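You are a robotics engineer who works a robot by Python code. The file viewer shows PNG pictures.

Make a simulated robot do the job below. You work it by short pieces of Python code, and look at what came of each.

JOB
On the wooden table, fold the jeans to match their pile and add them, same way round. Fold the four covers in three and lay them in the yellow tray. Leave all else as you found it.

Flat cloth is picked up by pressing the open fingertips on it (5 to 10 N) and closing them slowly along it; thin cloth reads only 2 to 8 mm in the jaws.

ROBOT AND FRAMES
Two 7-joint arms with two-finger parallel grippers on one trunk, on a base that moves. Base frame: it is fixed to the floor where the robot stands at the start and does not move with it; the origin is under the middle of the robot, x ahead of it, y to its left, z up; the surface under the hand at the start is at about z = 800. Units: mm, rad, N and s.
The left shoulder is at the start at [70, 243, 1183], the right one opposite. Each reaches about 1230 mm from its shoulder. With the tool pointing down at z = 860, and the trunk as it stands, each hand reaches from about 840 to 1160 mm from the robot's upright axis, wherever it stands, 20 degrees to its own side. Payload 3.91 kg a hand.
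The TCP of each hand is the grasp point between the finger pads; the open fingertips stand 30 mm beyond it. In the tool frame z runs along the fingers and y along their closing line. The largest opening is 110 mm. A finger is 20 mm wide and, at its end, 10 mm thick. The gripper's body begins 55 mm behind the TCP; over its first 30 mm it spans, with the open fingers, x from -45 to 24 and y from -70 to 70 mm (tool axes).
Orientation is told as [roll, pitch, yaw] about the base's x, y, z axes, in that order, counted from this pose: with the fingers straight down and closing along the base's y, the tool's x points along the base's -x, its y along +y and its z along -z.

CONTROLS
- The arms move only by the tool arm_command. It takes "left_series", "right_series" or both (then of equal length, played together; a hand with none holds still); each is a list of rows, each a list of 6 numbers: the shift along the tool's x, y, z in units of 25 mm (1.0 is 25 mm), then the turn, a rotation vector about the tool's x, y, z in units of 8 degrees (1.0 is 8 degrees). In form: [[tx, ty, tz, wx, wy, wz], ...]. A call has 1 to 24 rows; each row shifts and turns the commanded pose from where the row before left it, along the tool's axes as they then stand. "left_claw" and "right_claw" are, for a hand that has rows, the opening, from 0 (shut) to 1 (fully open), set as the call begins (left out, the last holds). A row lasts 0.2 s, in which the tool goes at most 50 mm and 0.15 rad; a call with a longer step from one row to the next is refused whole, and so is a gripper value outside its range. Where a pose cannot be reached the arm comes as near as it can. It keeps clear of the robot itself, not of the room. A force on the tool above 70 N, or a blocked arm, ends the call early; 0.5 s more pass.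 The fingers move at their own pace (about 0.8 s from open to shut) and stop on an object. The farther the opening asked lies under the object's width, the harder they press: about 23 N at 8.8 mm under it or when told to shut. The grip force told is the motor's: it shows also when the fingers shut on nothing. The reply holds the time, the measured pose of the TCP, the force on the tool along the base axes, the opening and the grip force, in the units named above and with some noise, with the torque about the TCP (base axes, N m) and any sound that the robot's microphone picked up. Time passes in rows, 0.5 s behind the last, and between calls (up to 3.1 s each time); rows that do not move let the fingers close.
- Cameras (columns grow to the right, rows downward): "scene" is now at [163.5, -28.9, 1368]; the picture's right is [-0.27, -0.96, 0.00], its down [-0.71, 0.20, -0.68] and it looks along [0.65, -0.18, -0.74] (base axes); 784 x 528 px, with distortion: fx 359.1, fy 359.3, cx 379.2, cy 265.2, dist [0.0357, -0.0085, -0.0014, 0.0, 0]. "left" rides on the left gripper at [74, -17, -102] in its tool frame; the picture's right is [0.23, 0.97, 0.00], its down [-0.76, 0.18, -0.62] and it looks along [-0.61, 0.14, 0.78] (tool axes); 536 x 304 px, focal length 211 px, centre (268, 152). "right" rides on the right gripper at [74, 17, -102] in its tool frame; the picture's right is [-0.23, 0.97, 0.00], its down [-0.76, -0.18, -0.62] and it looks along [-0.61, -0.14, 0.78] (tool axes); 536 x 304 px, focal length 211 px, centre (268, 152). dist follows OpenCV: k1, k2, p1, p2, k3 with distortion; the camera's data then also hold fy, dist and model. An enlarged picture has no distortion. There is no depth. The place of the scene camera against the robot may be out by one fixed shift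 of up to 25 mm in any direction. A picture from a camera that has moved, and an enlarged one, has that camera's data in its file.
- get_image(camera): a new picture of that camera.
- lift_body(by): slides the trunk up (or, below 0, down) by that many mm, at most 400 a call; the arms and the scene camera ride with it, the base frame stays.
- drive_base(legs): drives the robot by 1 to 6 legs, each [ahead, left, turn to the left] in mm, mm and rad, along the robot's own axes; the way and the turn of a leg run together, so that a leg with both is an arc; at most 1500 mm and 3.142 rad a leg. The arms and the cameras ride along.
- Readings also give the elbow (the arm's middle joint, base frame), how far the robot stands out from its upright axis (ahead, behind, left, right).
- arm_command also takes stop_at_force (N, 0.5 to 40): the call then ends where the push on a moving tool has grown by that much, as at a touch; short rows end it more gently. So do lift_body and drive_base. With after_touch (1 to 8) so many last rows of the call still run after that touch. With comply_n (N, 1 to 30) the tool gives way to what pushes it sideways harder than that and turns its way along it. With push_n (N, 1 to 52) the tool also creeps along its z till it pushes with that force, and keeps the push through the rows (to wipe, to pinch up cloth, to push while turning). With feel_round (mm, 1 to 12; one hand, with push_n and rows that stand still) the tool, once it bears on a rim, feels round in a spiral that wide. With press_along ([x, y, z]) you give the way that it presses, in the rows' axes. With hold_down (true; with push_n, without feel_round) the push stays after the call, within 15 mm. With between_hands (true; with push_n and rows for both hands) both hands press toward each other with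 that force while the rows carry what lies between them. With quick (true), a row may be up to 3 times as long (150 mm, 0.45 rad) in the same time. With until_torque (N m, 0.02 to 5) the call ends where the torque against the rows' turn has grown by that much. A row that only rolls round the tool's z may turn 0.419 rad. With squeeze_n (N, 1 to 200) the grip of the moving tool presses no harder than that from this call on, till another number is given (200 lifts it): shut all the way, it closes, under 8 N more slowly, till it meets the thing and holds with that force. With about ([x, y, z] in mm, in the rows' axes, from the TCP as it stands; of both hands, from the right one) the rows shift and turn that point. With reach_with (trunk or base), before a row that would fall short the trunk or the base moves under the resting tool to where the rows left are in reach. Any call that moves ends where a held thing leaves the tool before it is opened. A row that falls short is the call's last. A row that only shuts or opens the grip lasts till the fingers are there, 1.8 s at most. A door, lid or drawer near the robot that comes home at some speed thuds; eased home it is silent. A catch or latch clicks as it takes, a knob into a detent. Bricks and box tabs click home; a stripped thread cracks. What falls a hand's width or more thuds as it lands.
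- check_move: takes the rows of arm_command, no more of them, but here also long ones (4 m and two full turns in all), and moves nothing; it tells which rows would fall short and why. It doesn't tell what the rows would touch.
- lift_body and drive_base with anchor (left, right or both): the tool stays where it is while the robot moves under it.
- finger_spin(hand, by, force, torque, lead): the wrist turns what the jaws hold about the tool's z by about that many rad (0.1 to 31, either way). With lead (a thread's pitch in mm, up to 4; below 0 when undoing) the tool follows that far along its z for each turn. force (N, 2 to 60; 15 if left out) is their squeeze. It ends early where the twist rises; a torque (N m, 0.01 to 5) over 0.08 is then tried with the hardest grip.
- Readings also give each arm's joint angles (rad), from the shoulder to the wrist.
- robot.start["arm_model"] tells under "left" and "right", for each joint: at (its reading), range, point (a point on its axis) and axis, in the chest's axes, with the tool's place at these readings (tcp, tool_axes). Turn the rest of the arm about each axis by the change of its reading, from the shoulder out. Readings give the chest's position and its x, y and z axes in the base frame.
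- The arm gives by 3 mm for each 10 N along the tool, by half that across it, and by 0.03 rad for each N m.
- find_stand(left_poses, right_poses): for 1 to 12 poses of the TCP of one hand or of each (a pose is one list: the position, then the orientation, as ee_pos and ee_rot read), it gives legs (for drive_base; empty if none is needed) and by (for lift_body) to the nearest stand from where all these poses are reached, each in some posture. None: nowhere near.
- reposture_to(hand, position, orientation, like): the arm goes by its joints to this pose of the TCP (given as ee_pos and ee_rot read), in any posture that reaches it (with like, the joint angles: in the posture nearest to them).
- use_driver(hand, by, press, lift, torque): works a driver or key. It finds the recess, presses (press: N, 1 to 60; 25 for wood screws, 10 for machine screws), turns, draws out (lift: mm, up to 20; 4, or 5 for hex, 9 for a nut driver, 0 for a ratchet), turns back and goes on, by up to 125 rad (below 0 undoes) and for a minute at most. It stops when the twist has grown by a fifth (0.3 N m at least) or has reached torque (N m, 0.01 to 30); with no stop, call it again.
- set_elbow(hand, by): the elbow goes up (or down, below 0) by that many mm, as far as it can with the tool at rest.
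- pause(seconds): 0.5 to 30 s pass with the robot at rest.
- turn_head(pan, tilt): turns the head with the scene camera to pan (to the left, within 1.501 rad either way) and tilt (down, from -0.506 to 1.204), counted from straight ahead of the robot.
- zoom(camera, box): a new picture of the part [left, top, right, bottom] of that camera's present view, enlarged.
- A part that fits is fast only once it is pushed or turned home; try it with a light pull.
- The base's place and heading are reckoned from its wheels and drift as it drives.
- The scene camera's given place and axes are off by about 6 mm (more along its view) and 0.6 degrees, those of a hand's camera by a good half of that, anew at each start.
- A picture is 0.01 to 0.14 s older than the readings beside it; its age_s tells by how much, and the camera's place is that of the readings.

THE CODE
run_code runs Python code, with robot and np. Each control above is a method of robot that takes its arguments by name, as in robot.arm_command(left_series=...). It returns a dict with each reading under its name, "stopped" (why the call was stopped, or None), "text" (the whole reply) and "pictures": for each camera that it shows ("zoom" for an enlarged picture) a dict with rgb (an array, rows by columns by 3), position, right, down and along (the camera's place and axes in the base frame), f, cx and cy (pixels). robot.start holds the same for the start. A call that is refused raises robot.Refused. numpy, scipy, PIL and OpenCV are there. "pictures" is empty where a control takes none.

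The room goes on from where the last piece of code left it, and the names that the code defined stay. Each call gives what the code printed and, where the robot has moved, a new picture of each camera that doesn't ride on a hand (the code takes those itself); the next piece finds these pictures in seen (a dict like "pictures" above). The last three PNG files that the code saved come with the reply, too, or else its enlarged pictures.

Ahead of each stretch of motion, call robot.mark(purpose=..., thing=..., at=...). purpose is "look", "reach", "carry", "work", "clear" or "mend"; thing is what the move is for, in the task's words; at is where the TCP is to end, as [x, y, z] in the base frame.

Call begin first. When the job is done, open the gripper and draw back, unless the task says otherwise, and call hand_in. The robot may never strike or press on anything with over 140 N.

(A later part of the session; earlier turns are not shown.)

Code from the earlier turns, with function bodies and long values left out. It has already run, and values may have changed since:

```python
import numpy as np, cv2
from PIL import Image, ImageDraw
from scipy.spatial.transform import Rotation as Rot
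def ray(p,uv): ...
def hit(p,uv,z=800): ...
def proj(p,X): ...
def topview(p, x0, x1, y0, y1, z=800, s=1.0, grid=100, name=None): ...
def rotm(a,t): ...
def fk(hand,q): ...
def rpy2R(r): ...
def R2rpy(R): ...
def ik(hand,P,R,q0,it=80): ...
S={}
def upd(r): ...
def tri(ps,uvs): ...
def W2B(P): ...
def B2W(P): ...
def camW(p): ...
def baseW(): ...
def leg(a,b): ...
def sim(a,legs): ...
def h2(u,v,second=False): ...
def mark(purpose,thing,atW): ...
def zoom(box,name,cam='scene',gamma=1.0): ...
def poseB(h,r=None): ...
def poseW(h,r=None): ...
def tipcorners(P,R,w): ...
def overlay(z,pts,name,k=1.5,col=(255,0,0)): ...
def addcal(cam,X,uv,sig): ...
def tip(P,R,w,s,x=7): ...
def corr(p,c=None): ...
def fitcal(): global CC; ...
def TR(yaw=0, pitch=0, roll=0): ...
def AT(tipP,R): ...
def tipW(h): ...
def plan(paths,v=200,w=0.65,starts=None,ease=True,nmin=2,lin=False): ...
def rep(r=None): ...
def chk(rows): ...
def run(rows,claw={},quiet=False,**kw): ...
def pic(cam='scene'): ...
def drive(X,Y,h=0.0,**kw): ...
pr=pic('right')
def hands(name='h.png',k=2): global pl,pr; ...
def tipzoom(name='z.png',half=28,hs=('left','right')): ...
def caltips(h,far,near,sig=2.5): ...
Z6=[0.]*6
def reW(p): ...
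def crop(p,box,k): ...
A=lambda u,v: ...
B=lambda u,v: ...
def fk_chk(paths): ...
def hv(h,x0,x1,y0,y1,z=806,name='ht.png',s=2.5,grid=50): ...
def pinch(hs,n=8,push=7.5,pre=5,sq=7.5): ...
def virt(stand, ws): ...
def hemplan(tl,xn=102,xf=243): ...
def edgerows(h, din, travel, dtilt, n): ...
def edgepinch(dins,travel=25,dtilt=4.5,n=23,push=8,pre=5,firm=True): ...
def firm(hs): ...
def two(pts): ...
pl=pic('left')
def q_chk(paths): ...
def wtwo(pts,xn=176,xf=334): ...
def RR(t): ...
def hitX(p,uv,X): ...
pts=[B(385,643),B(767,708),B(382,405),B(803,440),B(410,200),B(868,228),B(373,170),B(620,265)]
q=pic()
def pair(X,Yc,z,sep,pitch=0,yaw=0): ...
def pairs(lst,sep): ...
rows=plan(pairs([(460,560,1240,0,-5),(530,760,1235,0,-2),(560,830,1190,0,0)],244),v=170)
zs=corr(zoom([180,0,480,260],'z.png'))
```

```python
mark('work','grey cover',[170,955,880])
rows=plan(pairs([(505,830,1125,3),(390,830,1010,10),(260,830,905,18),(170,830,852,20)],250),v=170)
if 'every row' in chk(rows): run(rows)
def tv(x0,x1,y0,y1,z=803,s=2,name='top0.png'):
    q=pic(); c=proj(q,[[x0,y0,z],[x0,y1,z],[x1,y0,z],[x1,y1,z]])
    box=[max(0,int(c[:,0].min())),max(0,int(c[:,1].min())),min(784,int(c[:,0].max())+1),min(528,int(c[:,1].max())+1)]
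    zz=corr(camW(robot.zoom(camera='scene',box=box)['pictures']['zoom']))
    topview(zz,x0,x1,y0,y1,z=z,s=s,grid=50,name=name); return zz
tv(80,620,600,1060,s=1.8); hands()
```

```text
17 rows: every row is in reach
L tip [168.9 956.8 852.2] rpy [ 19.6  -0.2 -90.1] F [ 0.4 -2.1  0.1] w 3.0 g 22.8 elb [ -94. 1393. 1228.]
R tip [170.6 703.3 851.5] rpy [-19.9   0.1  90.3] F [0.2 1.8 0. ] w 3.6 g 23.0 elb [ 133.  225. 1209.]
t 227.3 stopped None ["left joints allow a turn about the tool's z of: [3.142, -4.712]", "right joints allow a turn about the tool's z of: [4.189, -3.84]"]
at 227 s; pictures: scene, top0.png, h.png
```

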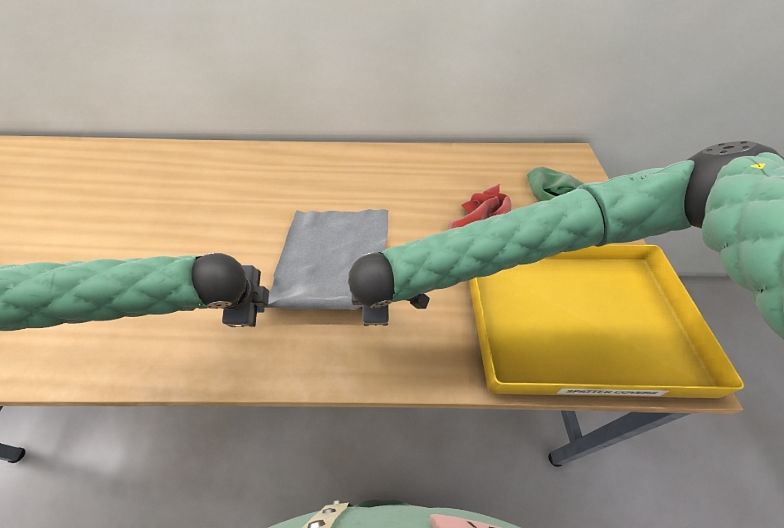

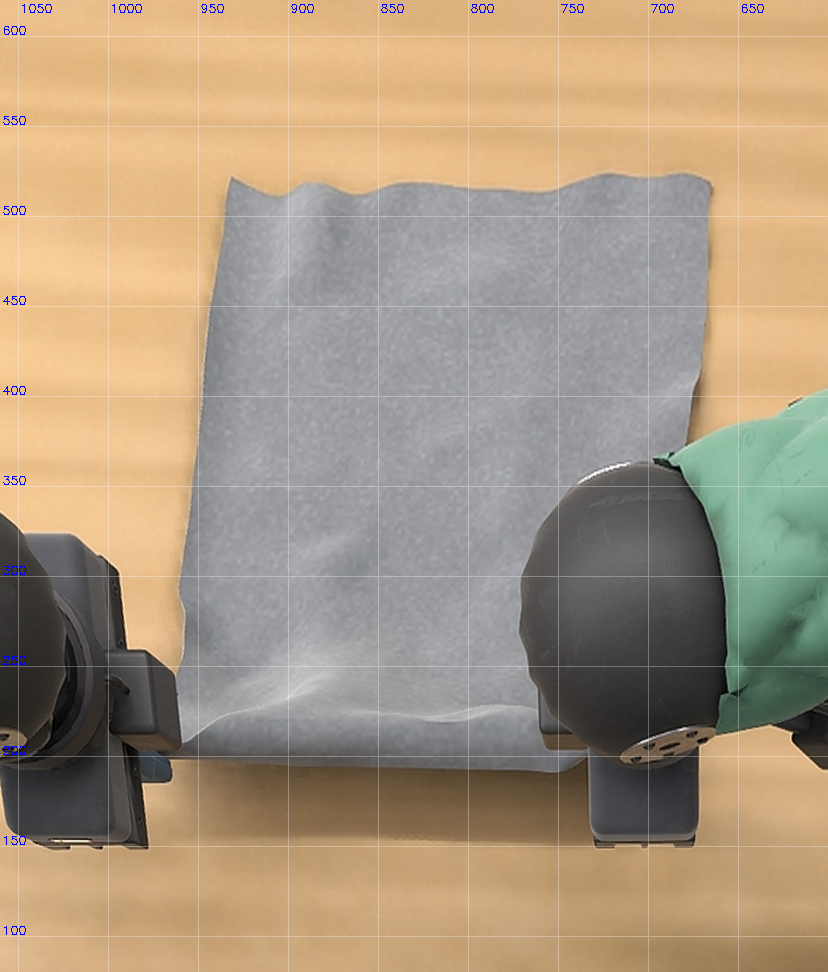

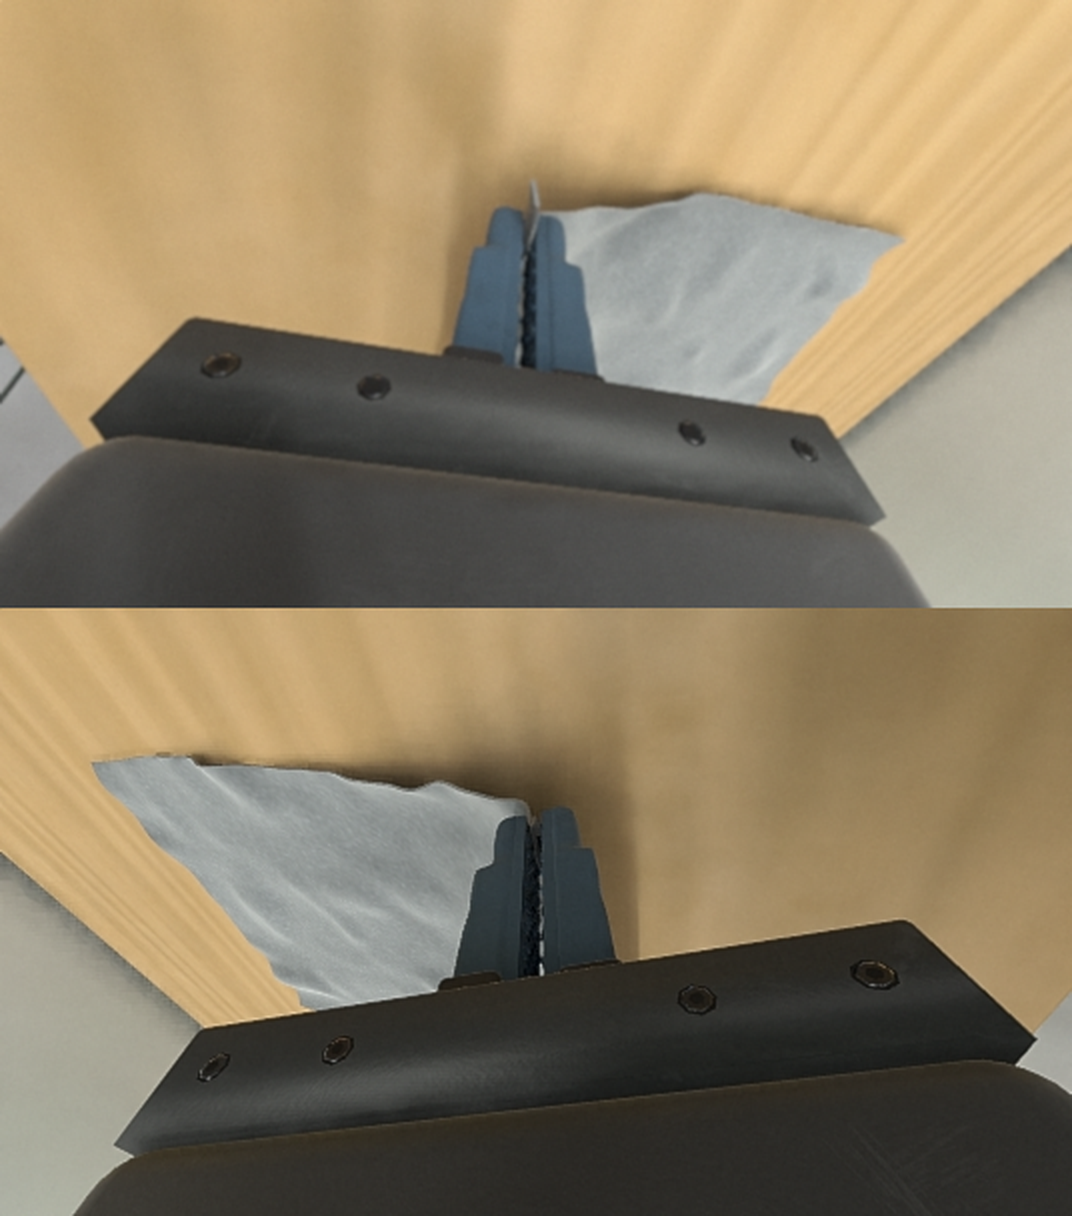

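```python
mark('work','grey cover',[352,942,845])
rows=plan(pairs([(212,827,877,12),(262,823,882,0),(307,819,860,-15),(341,817,818,-28)],249),v=110)
if 'every row' in chk(rows): run(rows)
tv(80,620,600,1060,s=1.8); hands()
```

```text
12 rows: every row is in reach
L tip [341.3 941.6 819.4] rpy [-27.7   0.2 -90. ] F [-0.4  0.1  0.2] w 3.0 g 23.1 elb [  75. 1244. 1197.]
R tip [340. 692. 819.] rpy [27.9  0.  90. ] F [-0.   1.   0.1] w 3.6 g 23.2 elb [ 159.  308. 1196.]
t 230.4 stopped None ["left joints allow a turn about the tool's z of: [2.094, -3.84]", "right joints allow a turn about the tool's z of: [3.665, -2.269]"]
at 230 s; pictures: scene, top0.png, h.png
```

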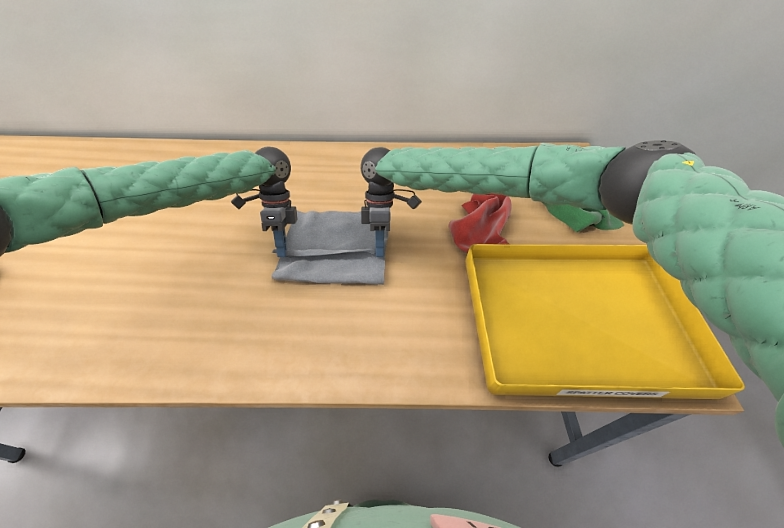

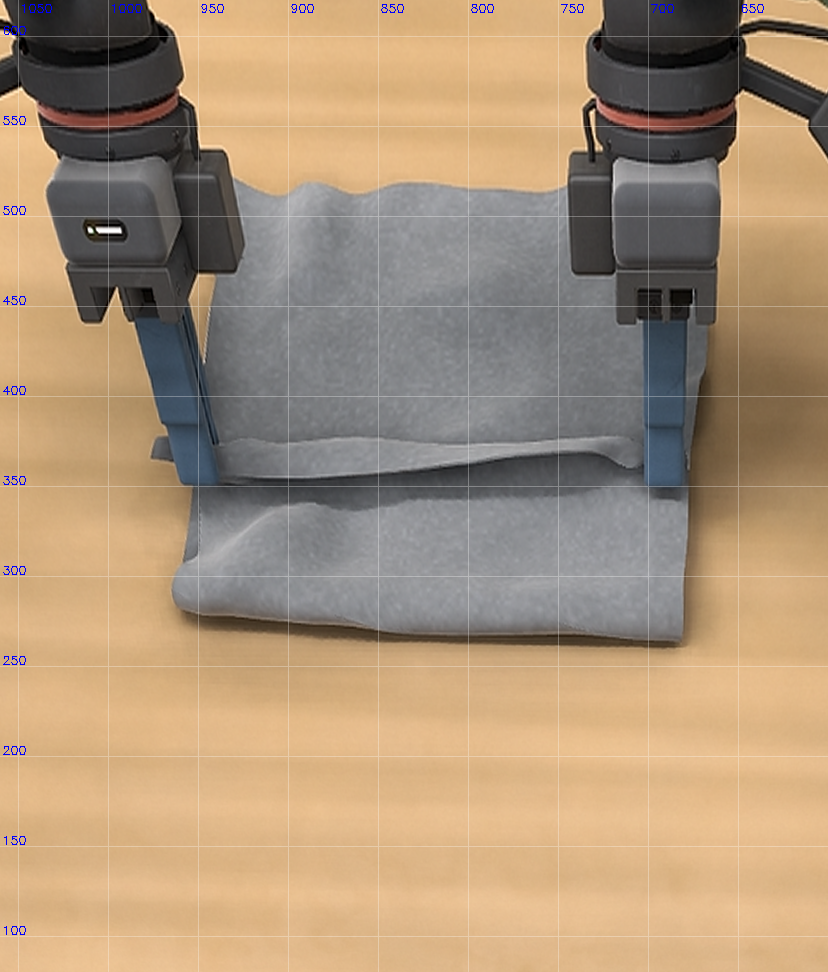

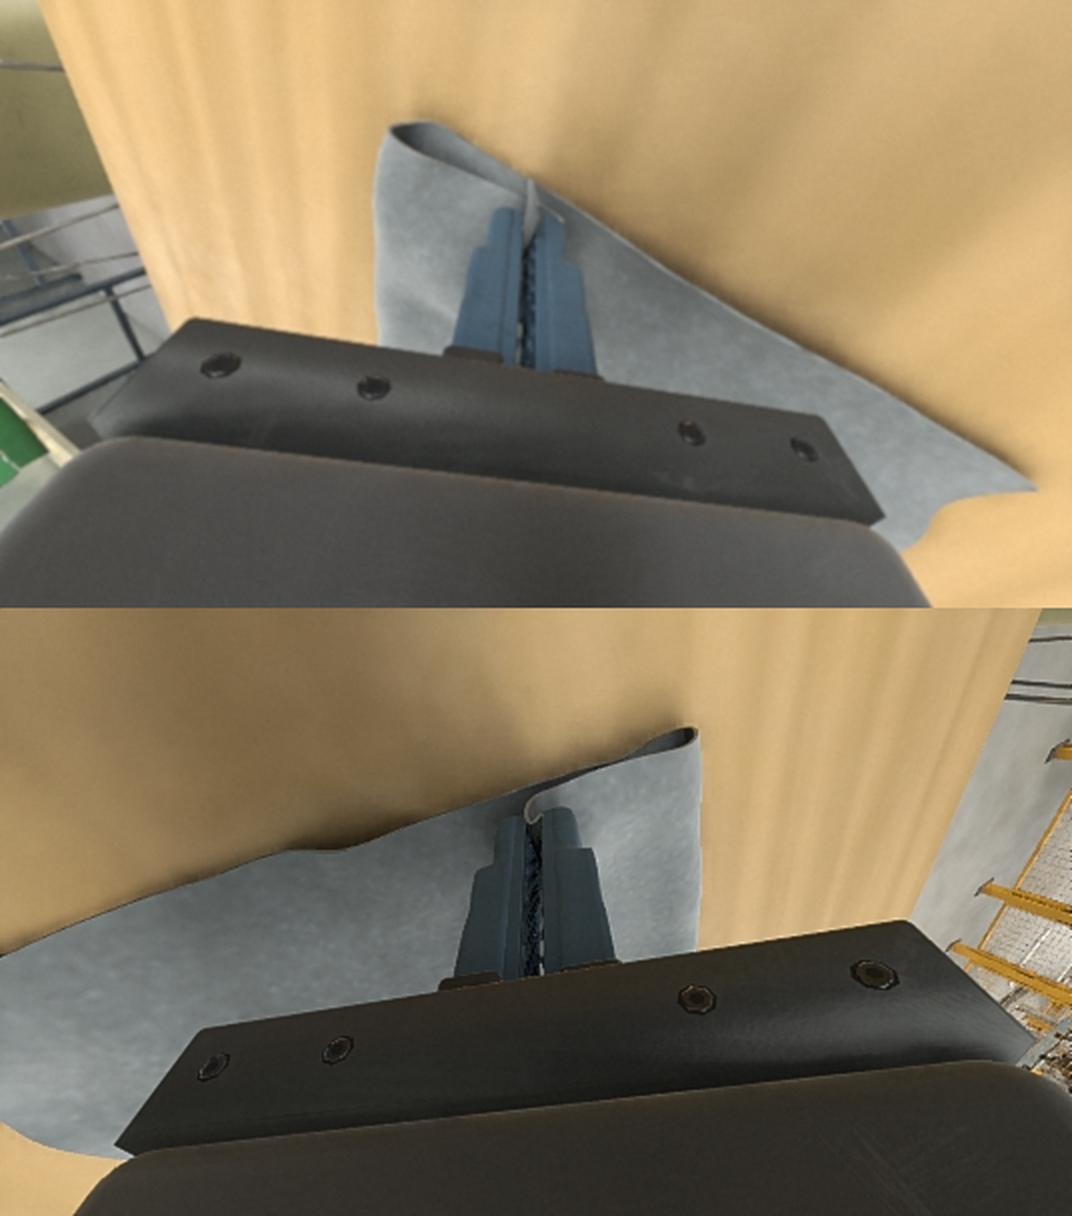

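```python
mark('clear','grey cover',[400,940,890])
run({'left':[Z6],'right':[Z6]},claw={'left':.3,'right':.3},quiet=True)
mark('reach','grey cover',[497,917,880])
run(plan({'left':[AT([362,942,840],TR(-90,-28)),AT([420,932,872],TR(-90,-14)),AT([497,917,850],TR(-93,0))],
          'right':[AT([361,692,840],TR(90,-28)),AT([420,688,872],TR(90,-14)),AT([497,683,850],TR(90,0))]},v=160),claw={'left':.4,'right':.4})
tv(180,620,600,1060,s=1.8); hands()
a=topview(pl,330,580,800,1050,z=803,s=2.5,grid=50); b=topview(pr,330,580,560,810,z=803,s=2.5,grid=50)
Image.fromarray(np.hstack([a,b])).save('ht.png')
```

```text
L tip [496.6 916.8 850. ] rpy [  0.1   0.2 -93.1] F [-0.3  0.3  0. ] w 43.9 g 0.0 elb [ 107. 1215. 1221.]
R tip [497.6 683.  851.2] rpy [ 0.   0.1 90. ] F [-0.2  0.3  0.3] w 43.6 g 0.0 elb [ 178.  320. 1244.]
t 233.2 stopped None ["left joints allow a turn about the tool's z of: [2.094, -4.014]", "right joints allow a turn about the tool's z of: [3.665, -2.269]"]
at 233 s; pictures: scene, top0.png, h.png, ht.png
```

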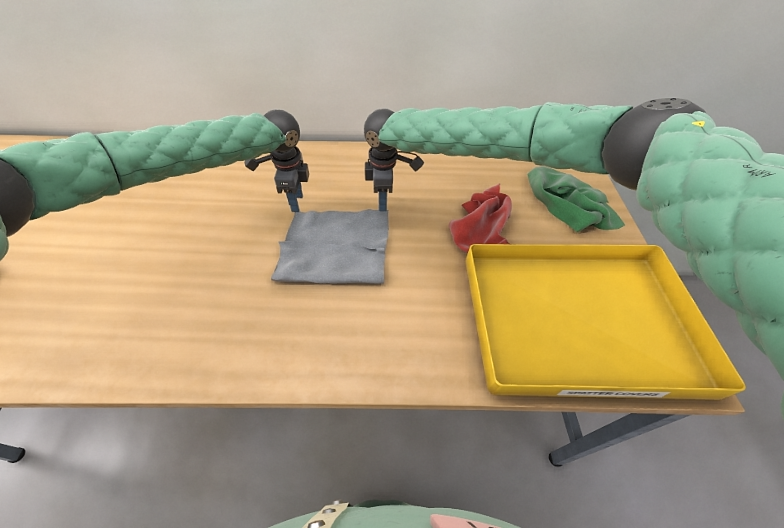

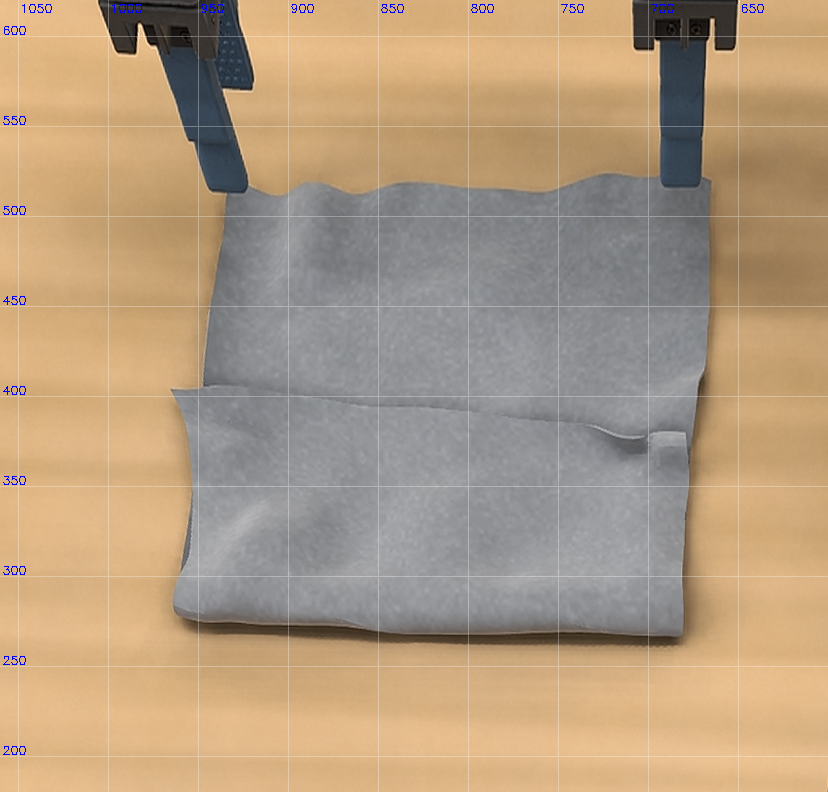

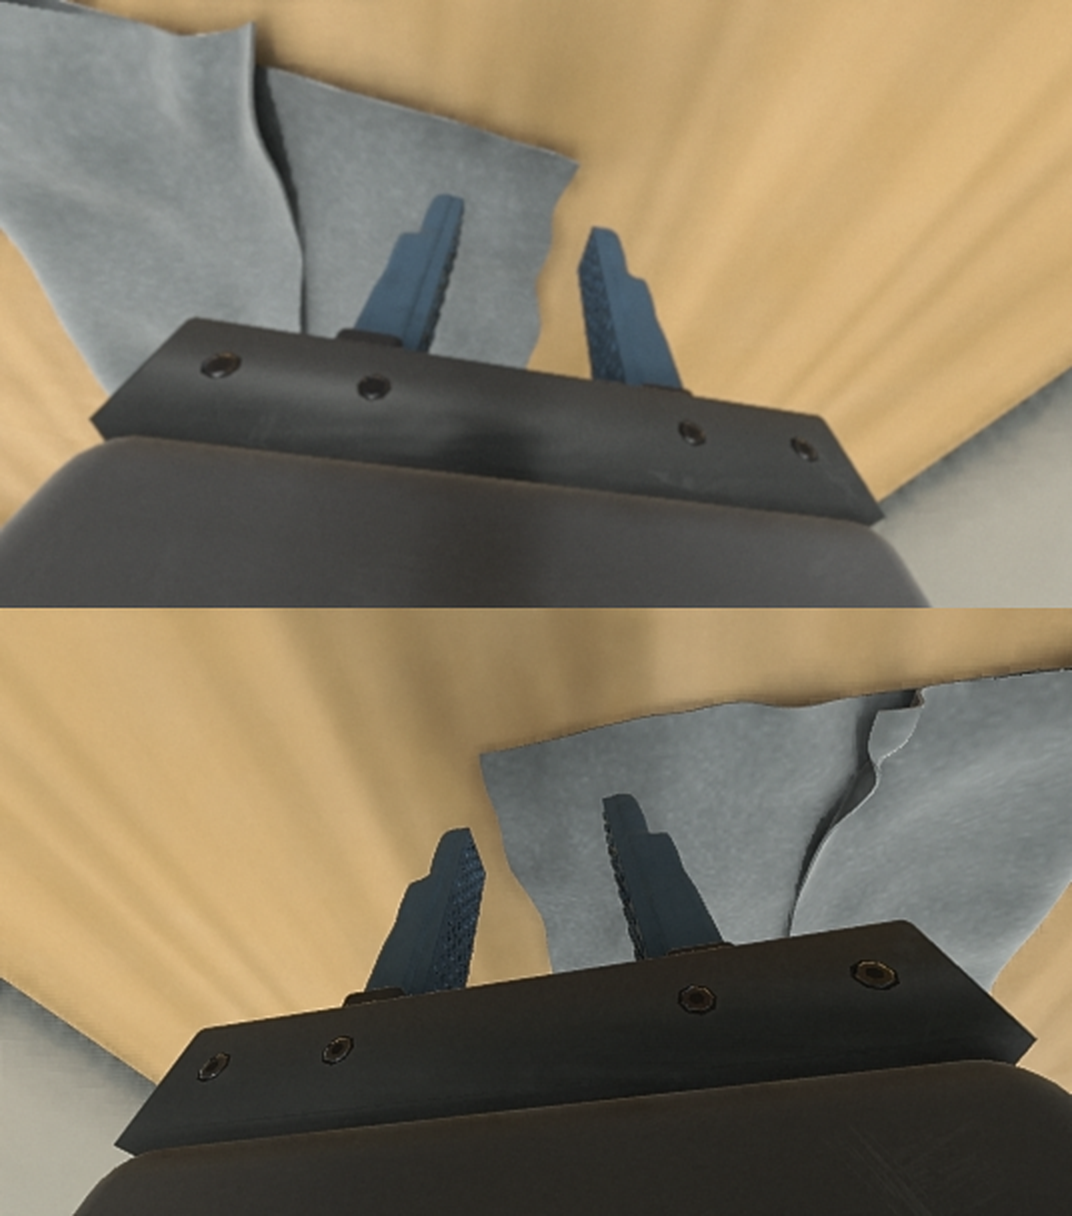

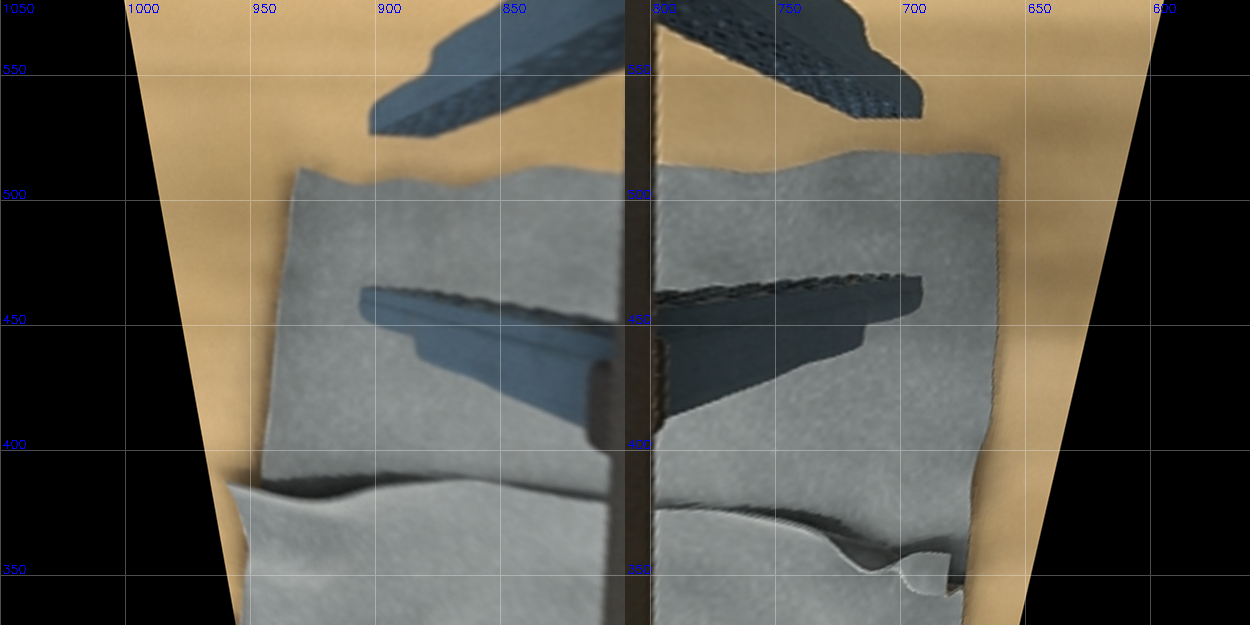

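```python
mark('reach','grey cover',[492,916,835])
run(plan({'left':[AT([492,916,805],TR(-90))],'right':[AT([501,677,805],TR(90))]},v=120),quiet=True)
mark('work','grey cover',[300,938,850])
edgepinch({'left':[-1,0,0],'right':[-1,0,0]},travel=19,dtilt=0,n=18,push=6,pre=3)
hands('h0.png')
def foldpath(a,b,zf=822,t0=0,t1=42,lift=.88):
    # fingertip from a to b (x,y) over the fold, as waypoints (x,y,z,tilt)
    a=np.array(a,float); b=np.array(b,float); r=np.linalg.norm(b-a)/2; out=[]
    for f,hh in[(.12,.5),(.32,.9),(.52,1.),(.78,.72),(1,None)]:
        p=a+(b-a)*f; z=802+lift*r*hh if hh else zf
        out.append((p[0],p[1],max(z,zf),t0+(t1-t0)*f**1.3))
    return out
def foldgo(aL,bL,aR,bR,v=110,**k):
    rows=plan({'left':[AT(p[:3],TR(-90,p[3])) for p in foldpath(aL,bL,**k)],'right':[AT(p[:3],TR(90,p[3])) for p in foldpath(aR,bR,**k)]},v=v)
    if 'every row' in chk(rows): return run(rows)
if S['left_width']>1.5 and S['right_width']>1.5:
    foldgo(tipW('left')[:2],[325,938],tipW('right')[:2],[306,700])
tv(180,620,600,1060,s=1.8); hands()
```

```text
pressed [(array([492.4, 915.7, 802. ]), [0.8, -0.1, 5.5], [0.03, -0.04, -0.01]), (array([500.9, 676.9, 801.7]), [0.9, -0.4, 4.7], [0.12, 0.0, -0.01])]
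soft 239.1 [(array([473.2, 915.4, 802.2]), 3.3, 7.6), (array([481.8, 676.9, 801.8]), 11.2, 6.1)]
L tip [473.1 915.5 802.2] rpy [ -0.1  -0.1 -90. ] F [ 1.2 -0.   5.4] w 3.3 g 8.0 elb [  96. 1215. 1194.]
R tip [481.4 676.9 801.7] rpy [ 0.  -0.2 89.8] F [1.4 0.1 6.3] w 3.9 g 22.7 elb [ 168.  318. 1212.]
t 240.1 stopped None ['left_mean force: [-0.36, -1.32, 5.25]', 'right_mean force: [0.12, -1.21, 5.91]', "left joints allow a turn about the tool's z of: [2.094, -4.712]", "right joints allow a turn about the tool's z of: [3.665, -2.269]"]
13 rows: every row is in reach
L tip [324.3 938.4 819. ] rpy [ 41.8   0.1 -89.9] F [ 0.8 -0.3  0.3] w 3.3 g 7.7 elb [ -51. 1346. 1174.]
R tip [305.2 699.5 818.5] rpy [-42.   0.  90.] F [-0.1 -0.2  0.2] w 3.8 g 23.1 elb [ 131.  239. 1188.]
t 243.1 stopped None ["left joints allow a turn about the tool's z of: [3.665, -4.712]", "right joints allow a turn about the tool's z of: [4.189, -3.84]"]
at 243 s; pictures: scene, h0.png, top0.png, h.png
```

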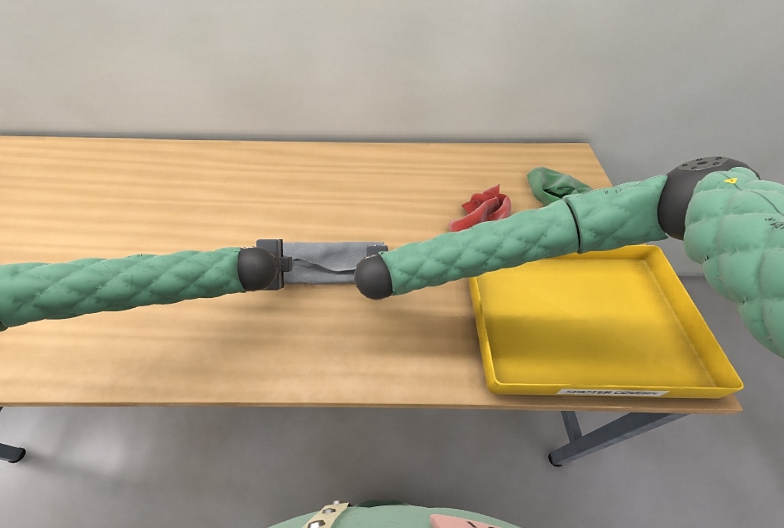

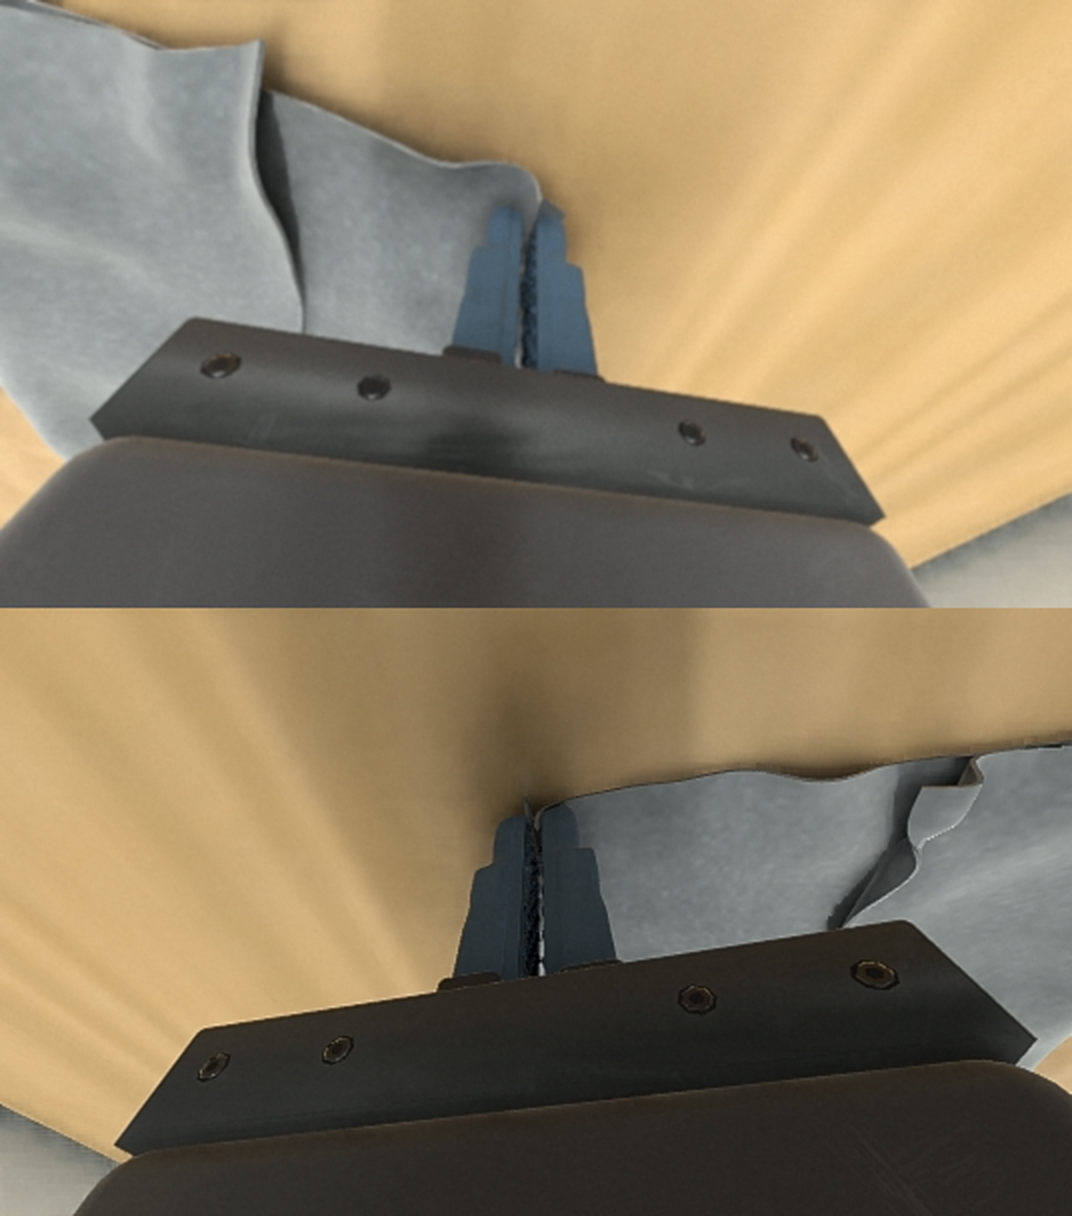

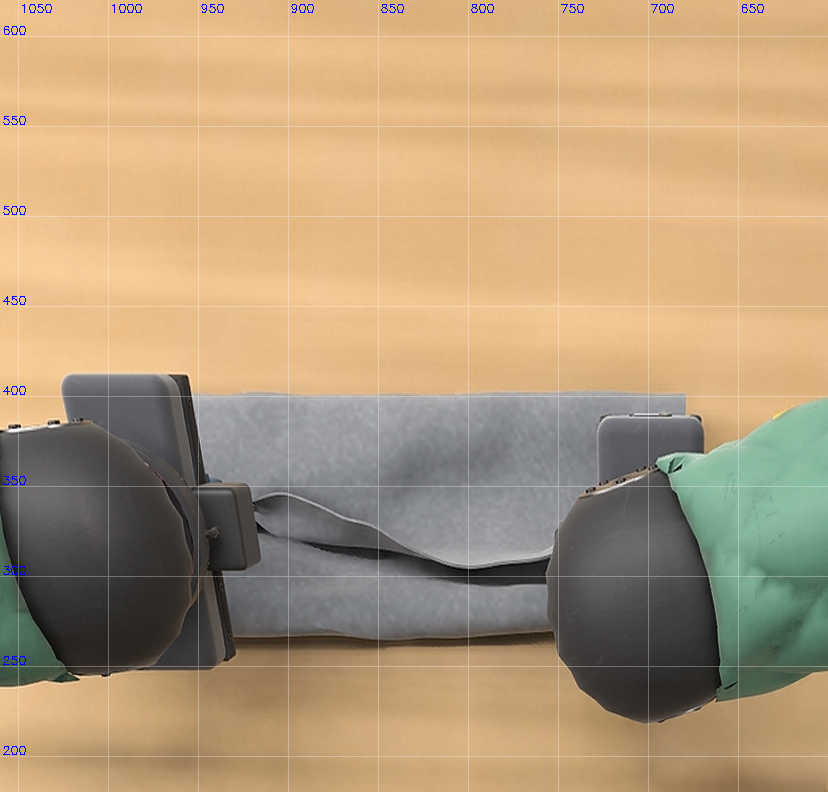

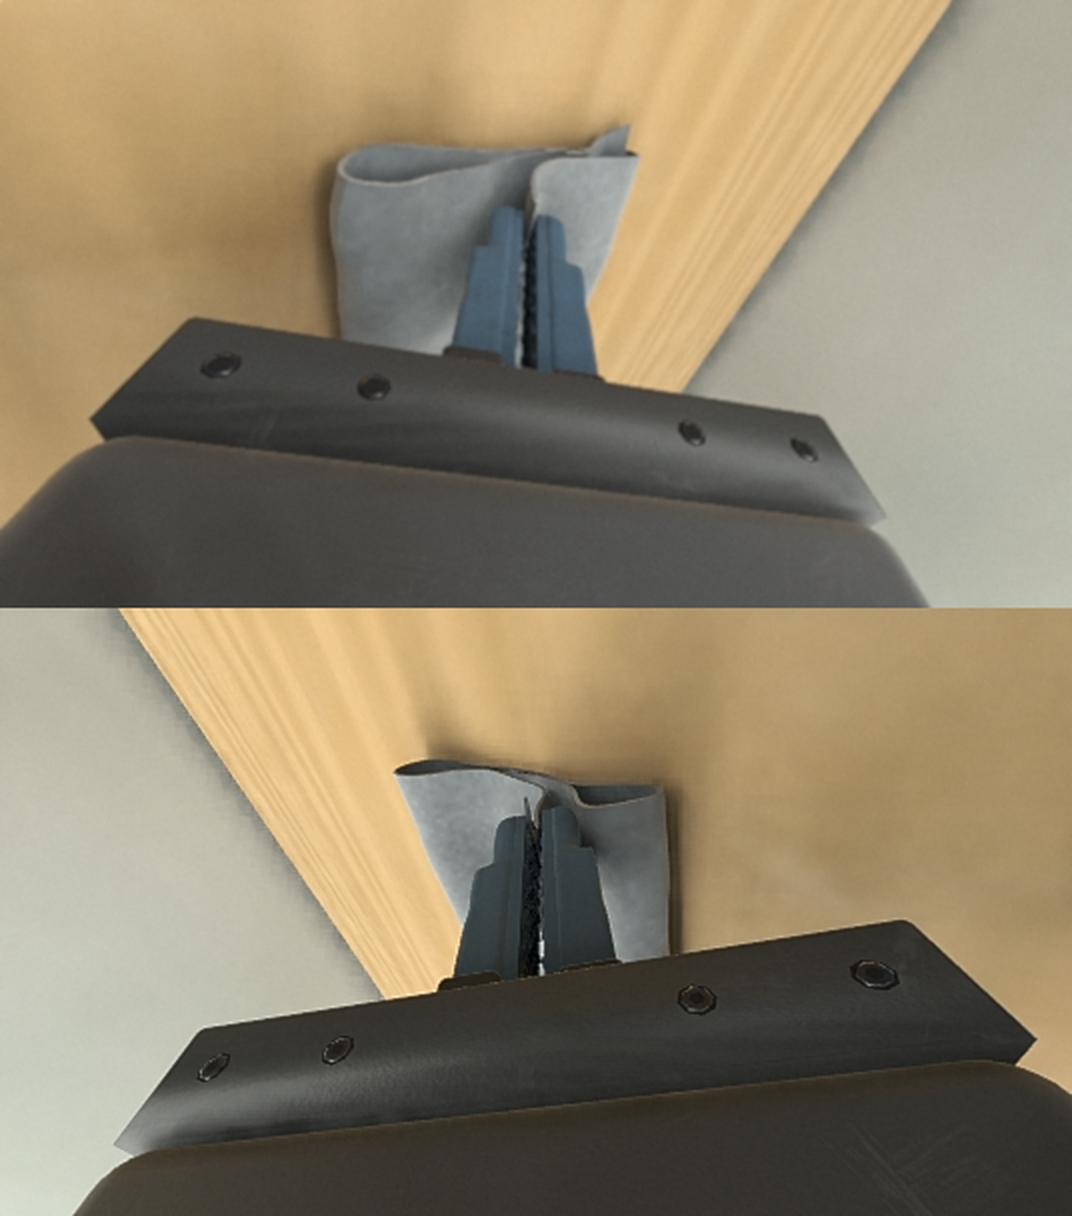

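```python
mark('clear','grey cover',[290,945,880])
run(plan({'left':[AT([316,938,830],TR(-90,42))],'right':[AT([297,700,830],TR(90,42))]},v=60,nmin=1,ease=False),claw={'left':.3,'right':.3},quiet=True)
mark('reach','grey cover',[328,935,885])
run(plan({'left':[AT([290,938,852],TR(-85,38)),AT([305,938,875],TR(-45,18)),AT([328,932,855],TR(0,0,-3))],
          'right':[AT([272,700,852],TR(85,38)),AT([295,698,875],TR(45,18)),AT([326,698,855],TR(0,0,3))]},v=160,w=.72),claw={'left':.46,'right':.46})
tv(180,500,600,1060,s=1.8); hands()
a=topview(pl,220,450,830,1080,z=806,s=2.5,grid=50); b=topview(pr,220,450,560,810,z=806,s=2.5,grid=50)
Image.fromarray(np.hstack([a,b])).save('ht.png')
```

```text
L tip [327.6 931.4 854.5] rpy [-3.2  0.1 -0.1] F [-0.   0.6  0.1] w 50.2 g 0.0 elb [ -16. 1309. 1152.]
R tip [325.2 698.3 855.2] rpy [ 3.  -0.4  0.2] F [-0.2  0.1  0.1] w 50.9 g 0.0 elb [  90.  238. 1111.]
t 247.3 stopped None ["left joints allow a turn about the tool's z of: [4.014, -2.618]", "right joints allow a turn about the tool's z of: [2.618, -4.189]"]
at 247 s; pictures: scene, top0.png, h.png, ht.png
```

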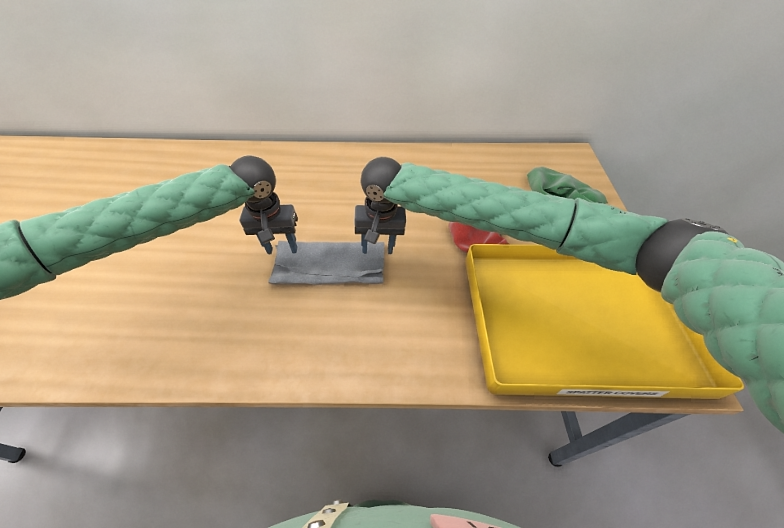

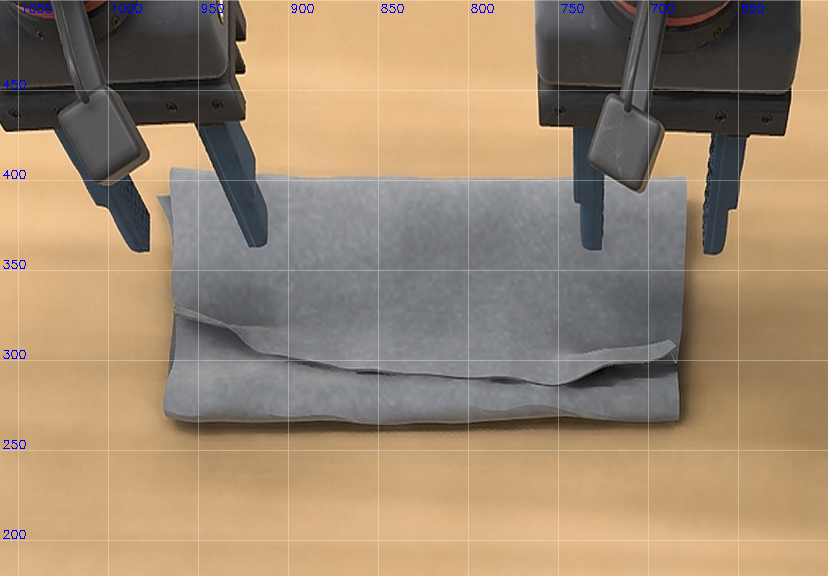

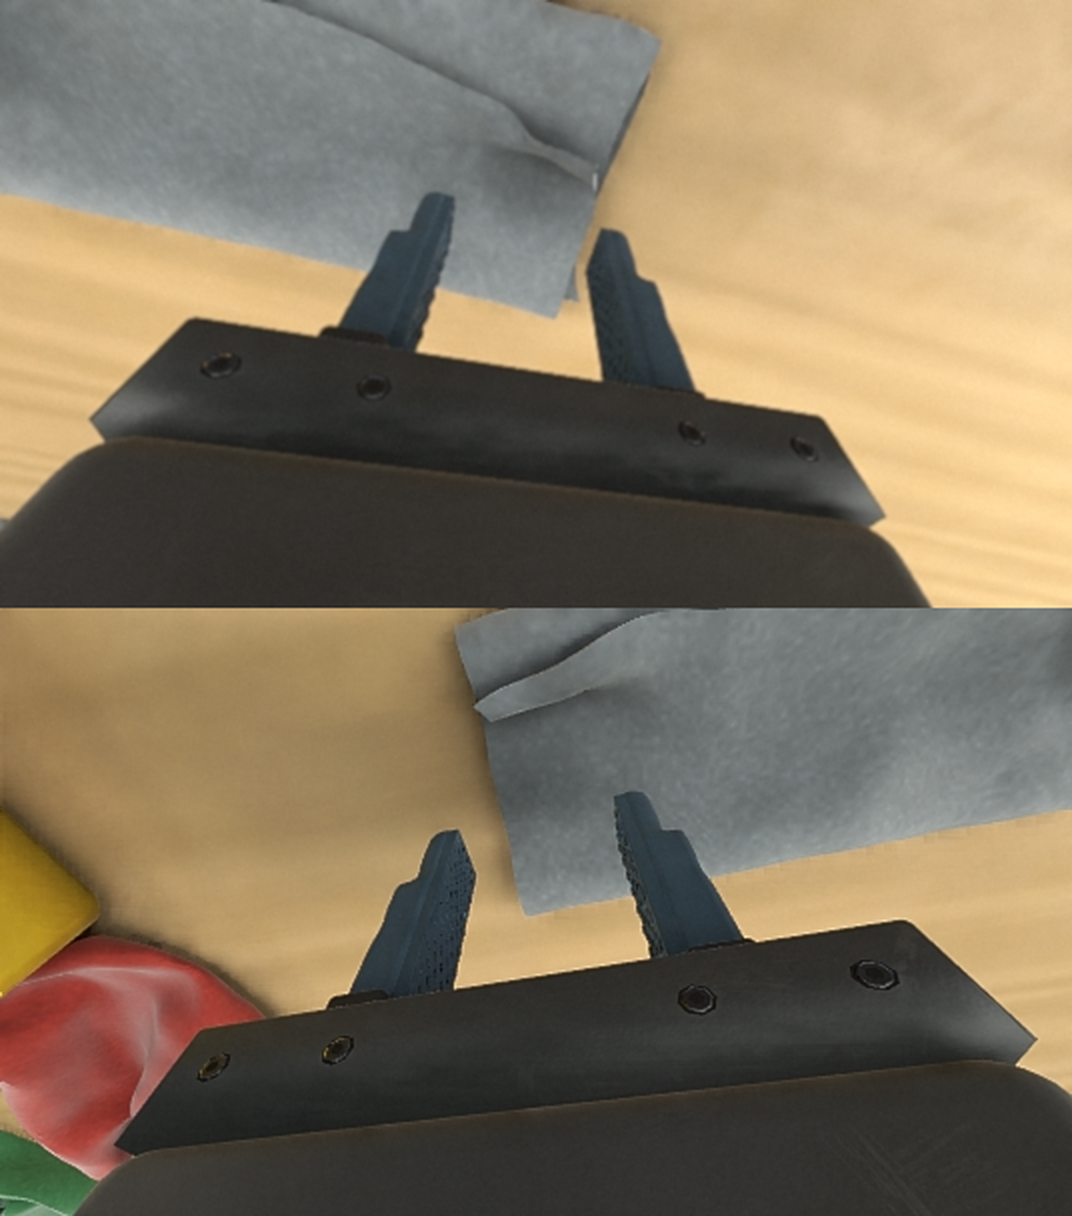

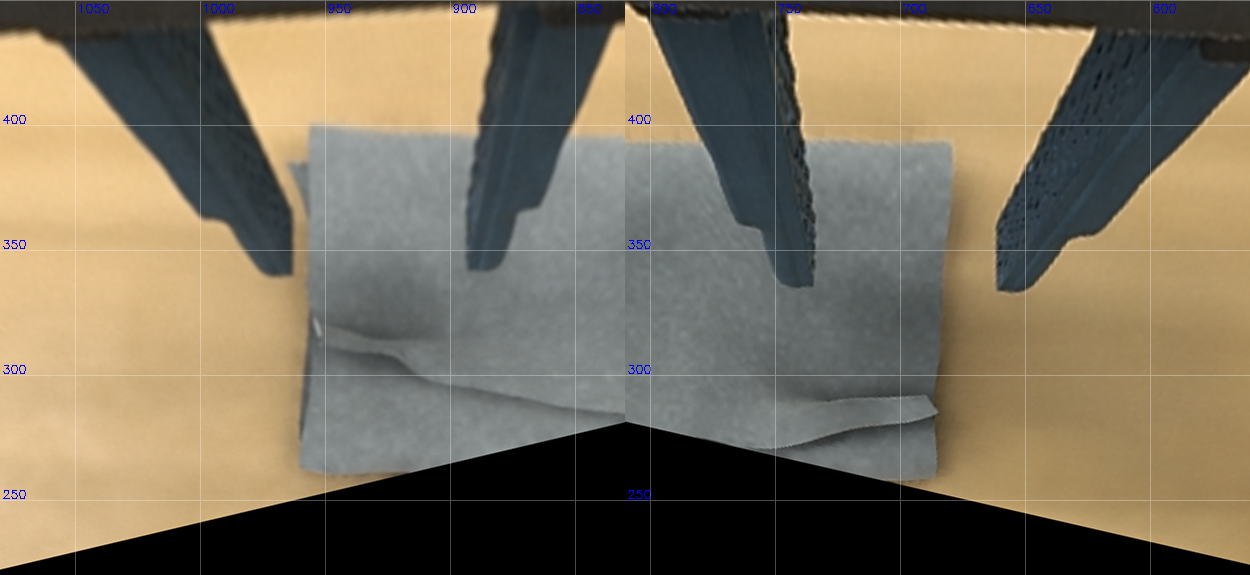

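```python
mark('reach','grey cover',[338,942,838])
run(plan({'left':[AT([338,939,808],TR(0,0,-4))],'right':[AT([330,701,808],TR(0,0,4))]},v=110),quiet=True)
mark('carry','grey cover',[338,925,930])
edgepinch({'left':[0,-1,0],'right':[0,1,0]},travel=20,dtilt=5,n=19,push=7,pre=4,firm=False)
run({h:[Z6]*2 for h in('left','right')},claw={'left':0,'right':0},squeeze_n=12,quiet=True)
hands('h0.png')
run(plan({'left':[AT([338,917,850],TR(0,0,-18)),AT([336,915,905],TR(0,0,-25))],'right':[AT([330,723,850],TR(0,0,18)),AT([330,725,905],TR(0,0,25))]},v=110))
hands(); zoom([230,170,430,300],'z.png');
```

```text
pressed [(array([338.4, 939. , 802.4]), [0.9, 0.6, 8.1], [-0.01, -0.19, 0.02]), (array([330.5, 701.7, 802.4]), [0.8, -0.6, 8.4], [0.04, 0.25, 0.05])]
soft 254.2 [(array([337.7, 918.2, 802.6]), 9.8, 7.1), (array([331.1, 721.3, 802.3]), 10.5, 4.5)]
L tip [336.4 915.7 903.3] rpy [-24.8  -0.2  -0. ] F [-0.2  0.1 -0.1] w 7.3 g 17.4 elb [ -50. 1334. 1153.]
R tip [329.1 725.1 902.7] rpy [24.8 -0.2  0.1] F [-0.2  0.3  0.1] w 8.8 g 13.7 elb [  55.  206. 1087.]
t 256.5 stopped None ["left joints allow a turn about the tool's z of: [3.665, -2.269]", "right joints allow a turn about the tool's z of: [2.443, -4.014]"]
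at 257 s; pictures: scene, h0.png, h.png, z.png
```

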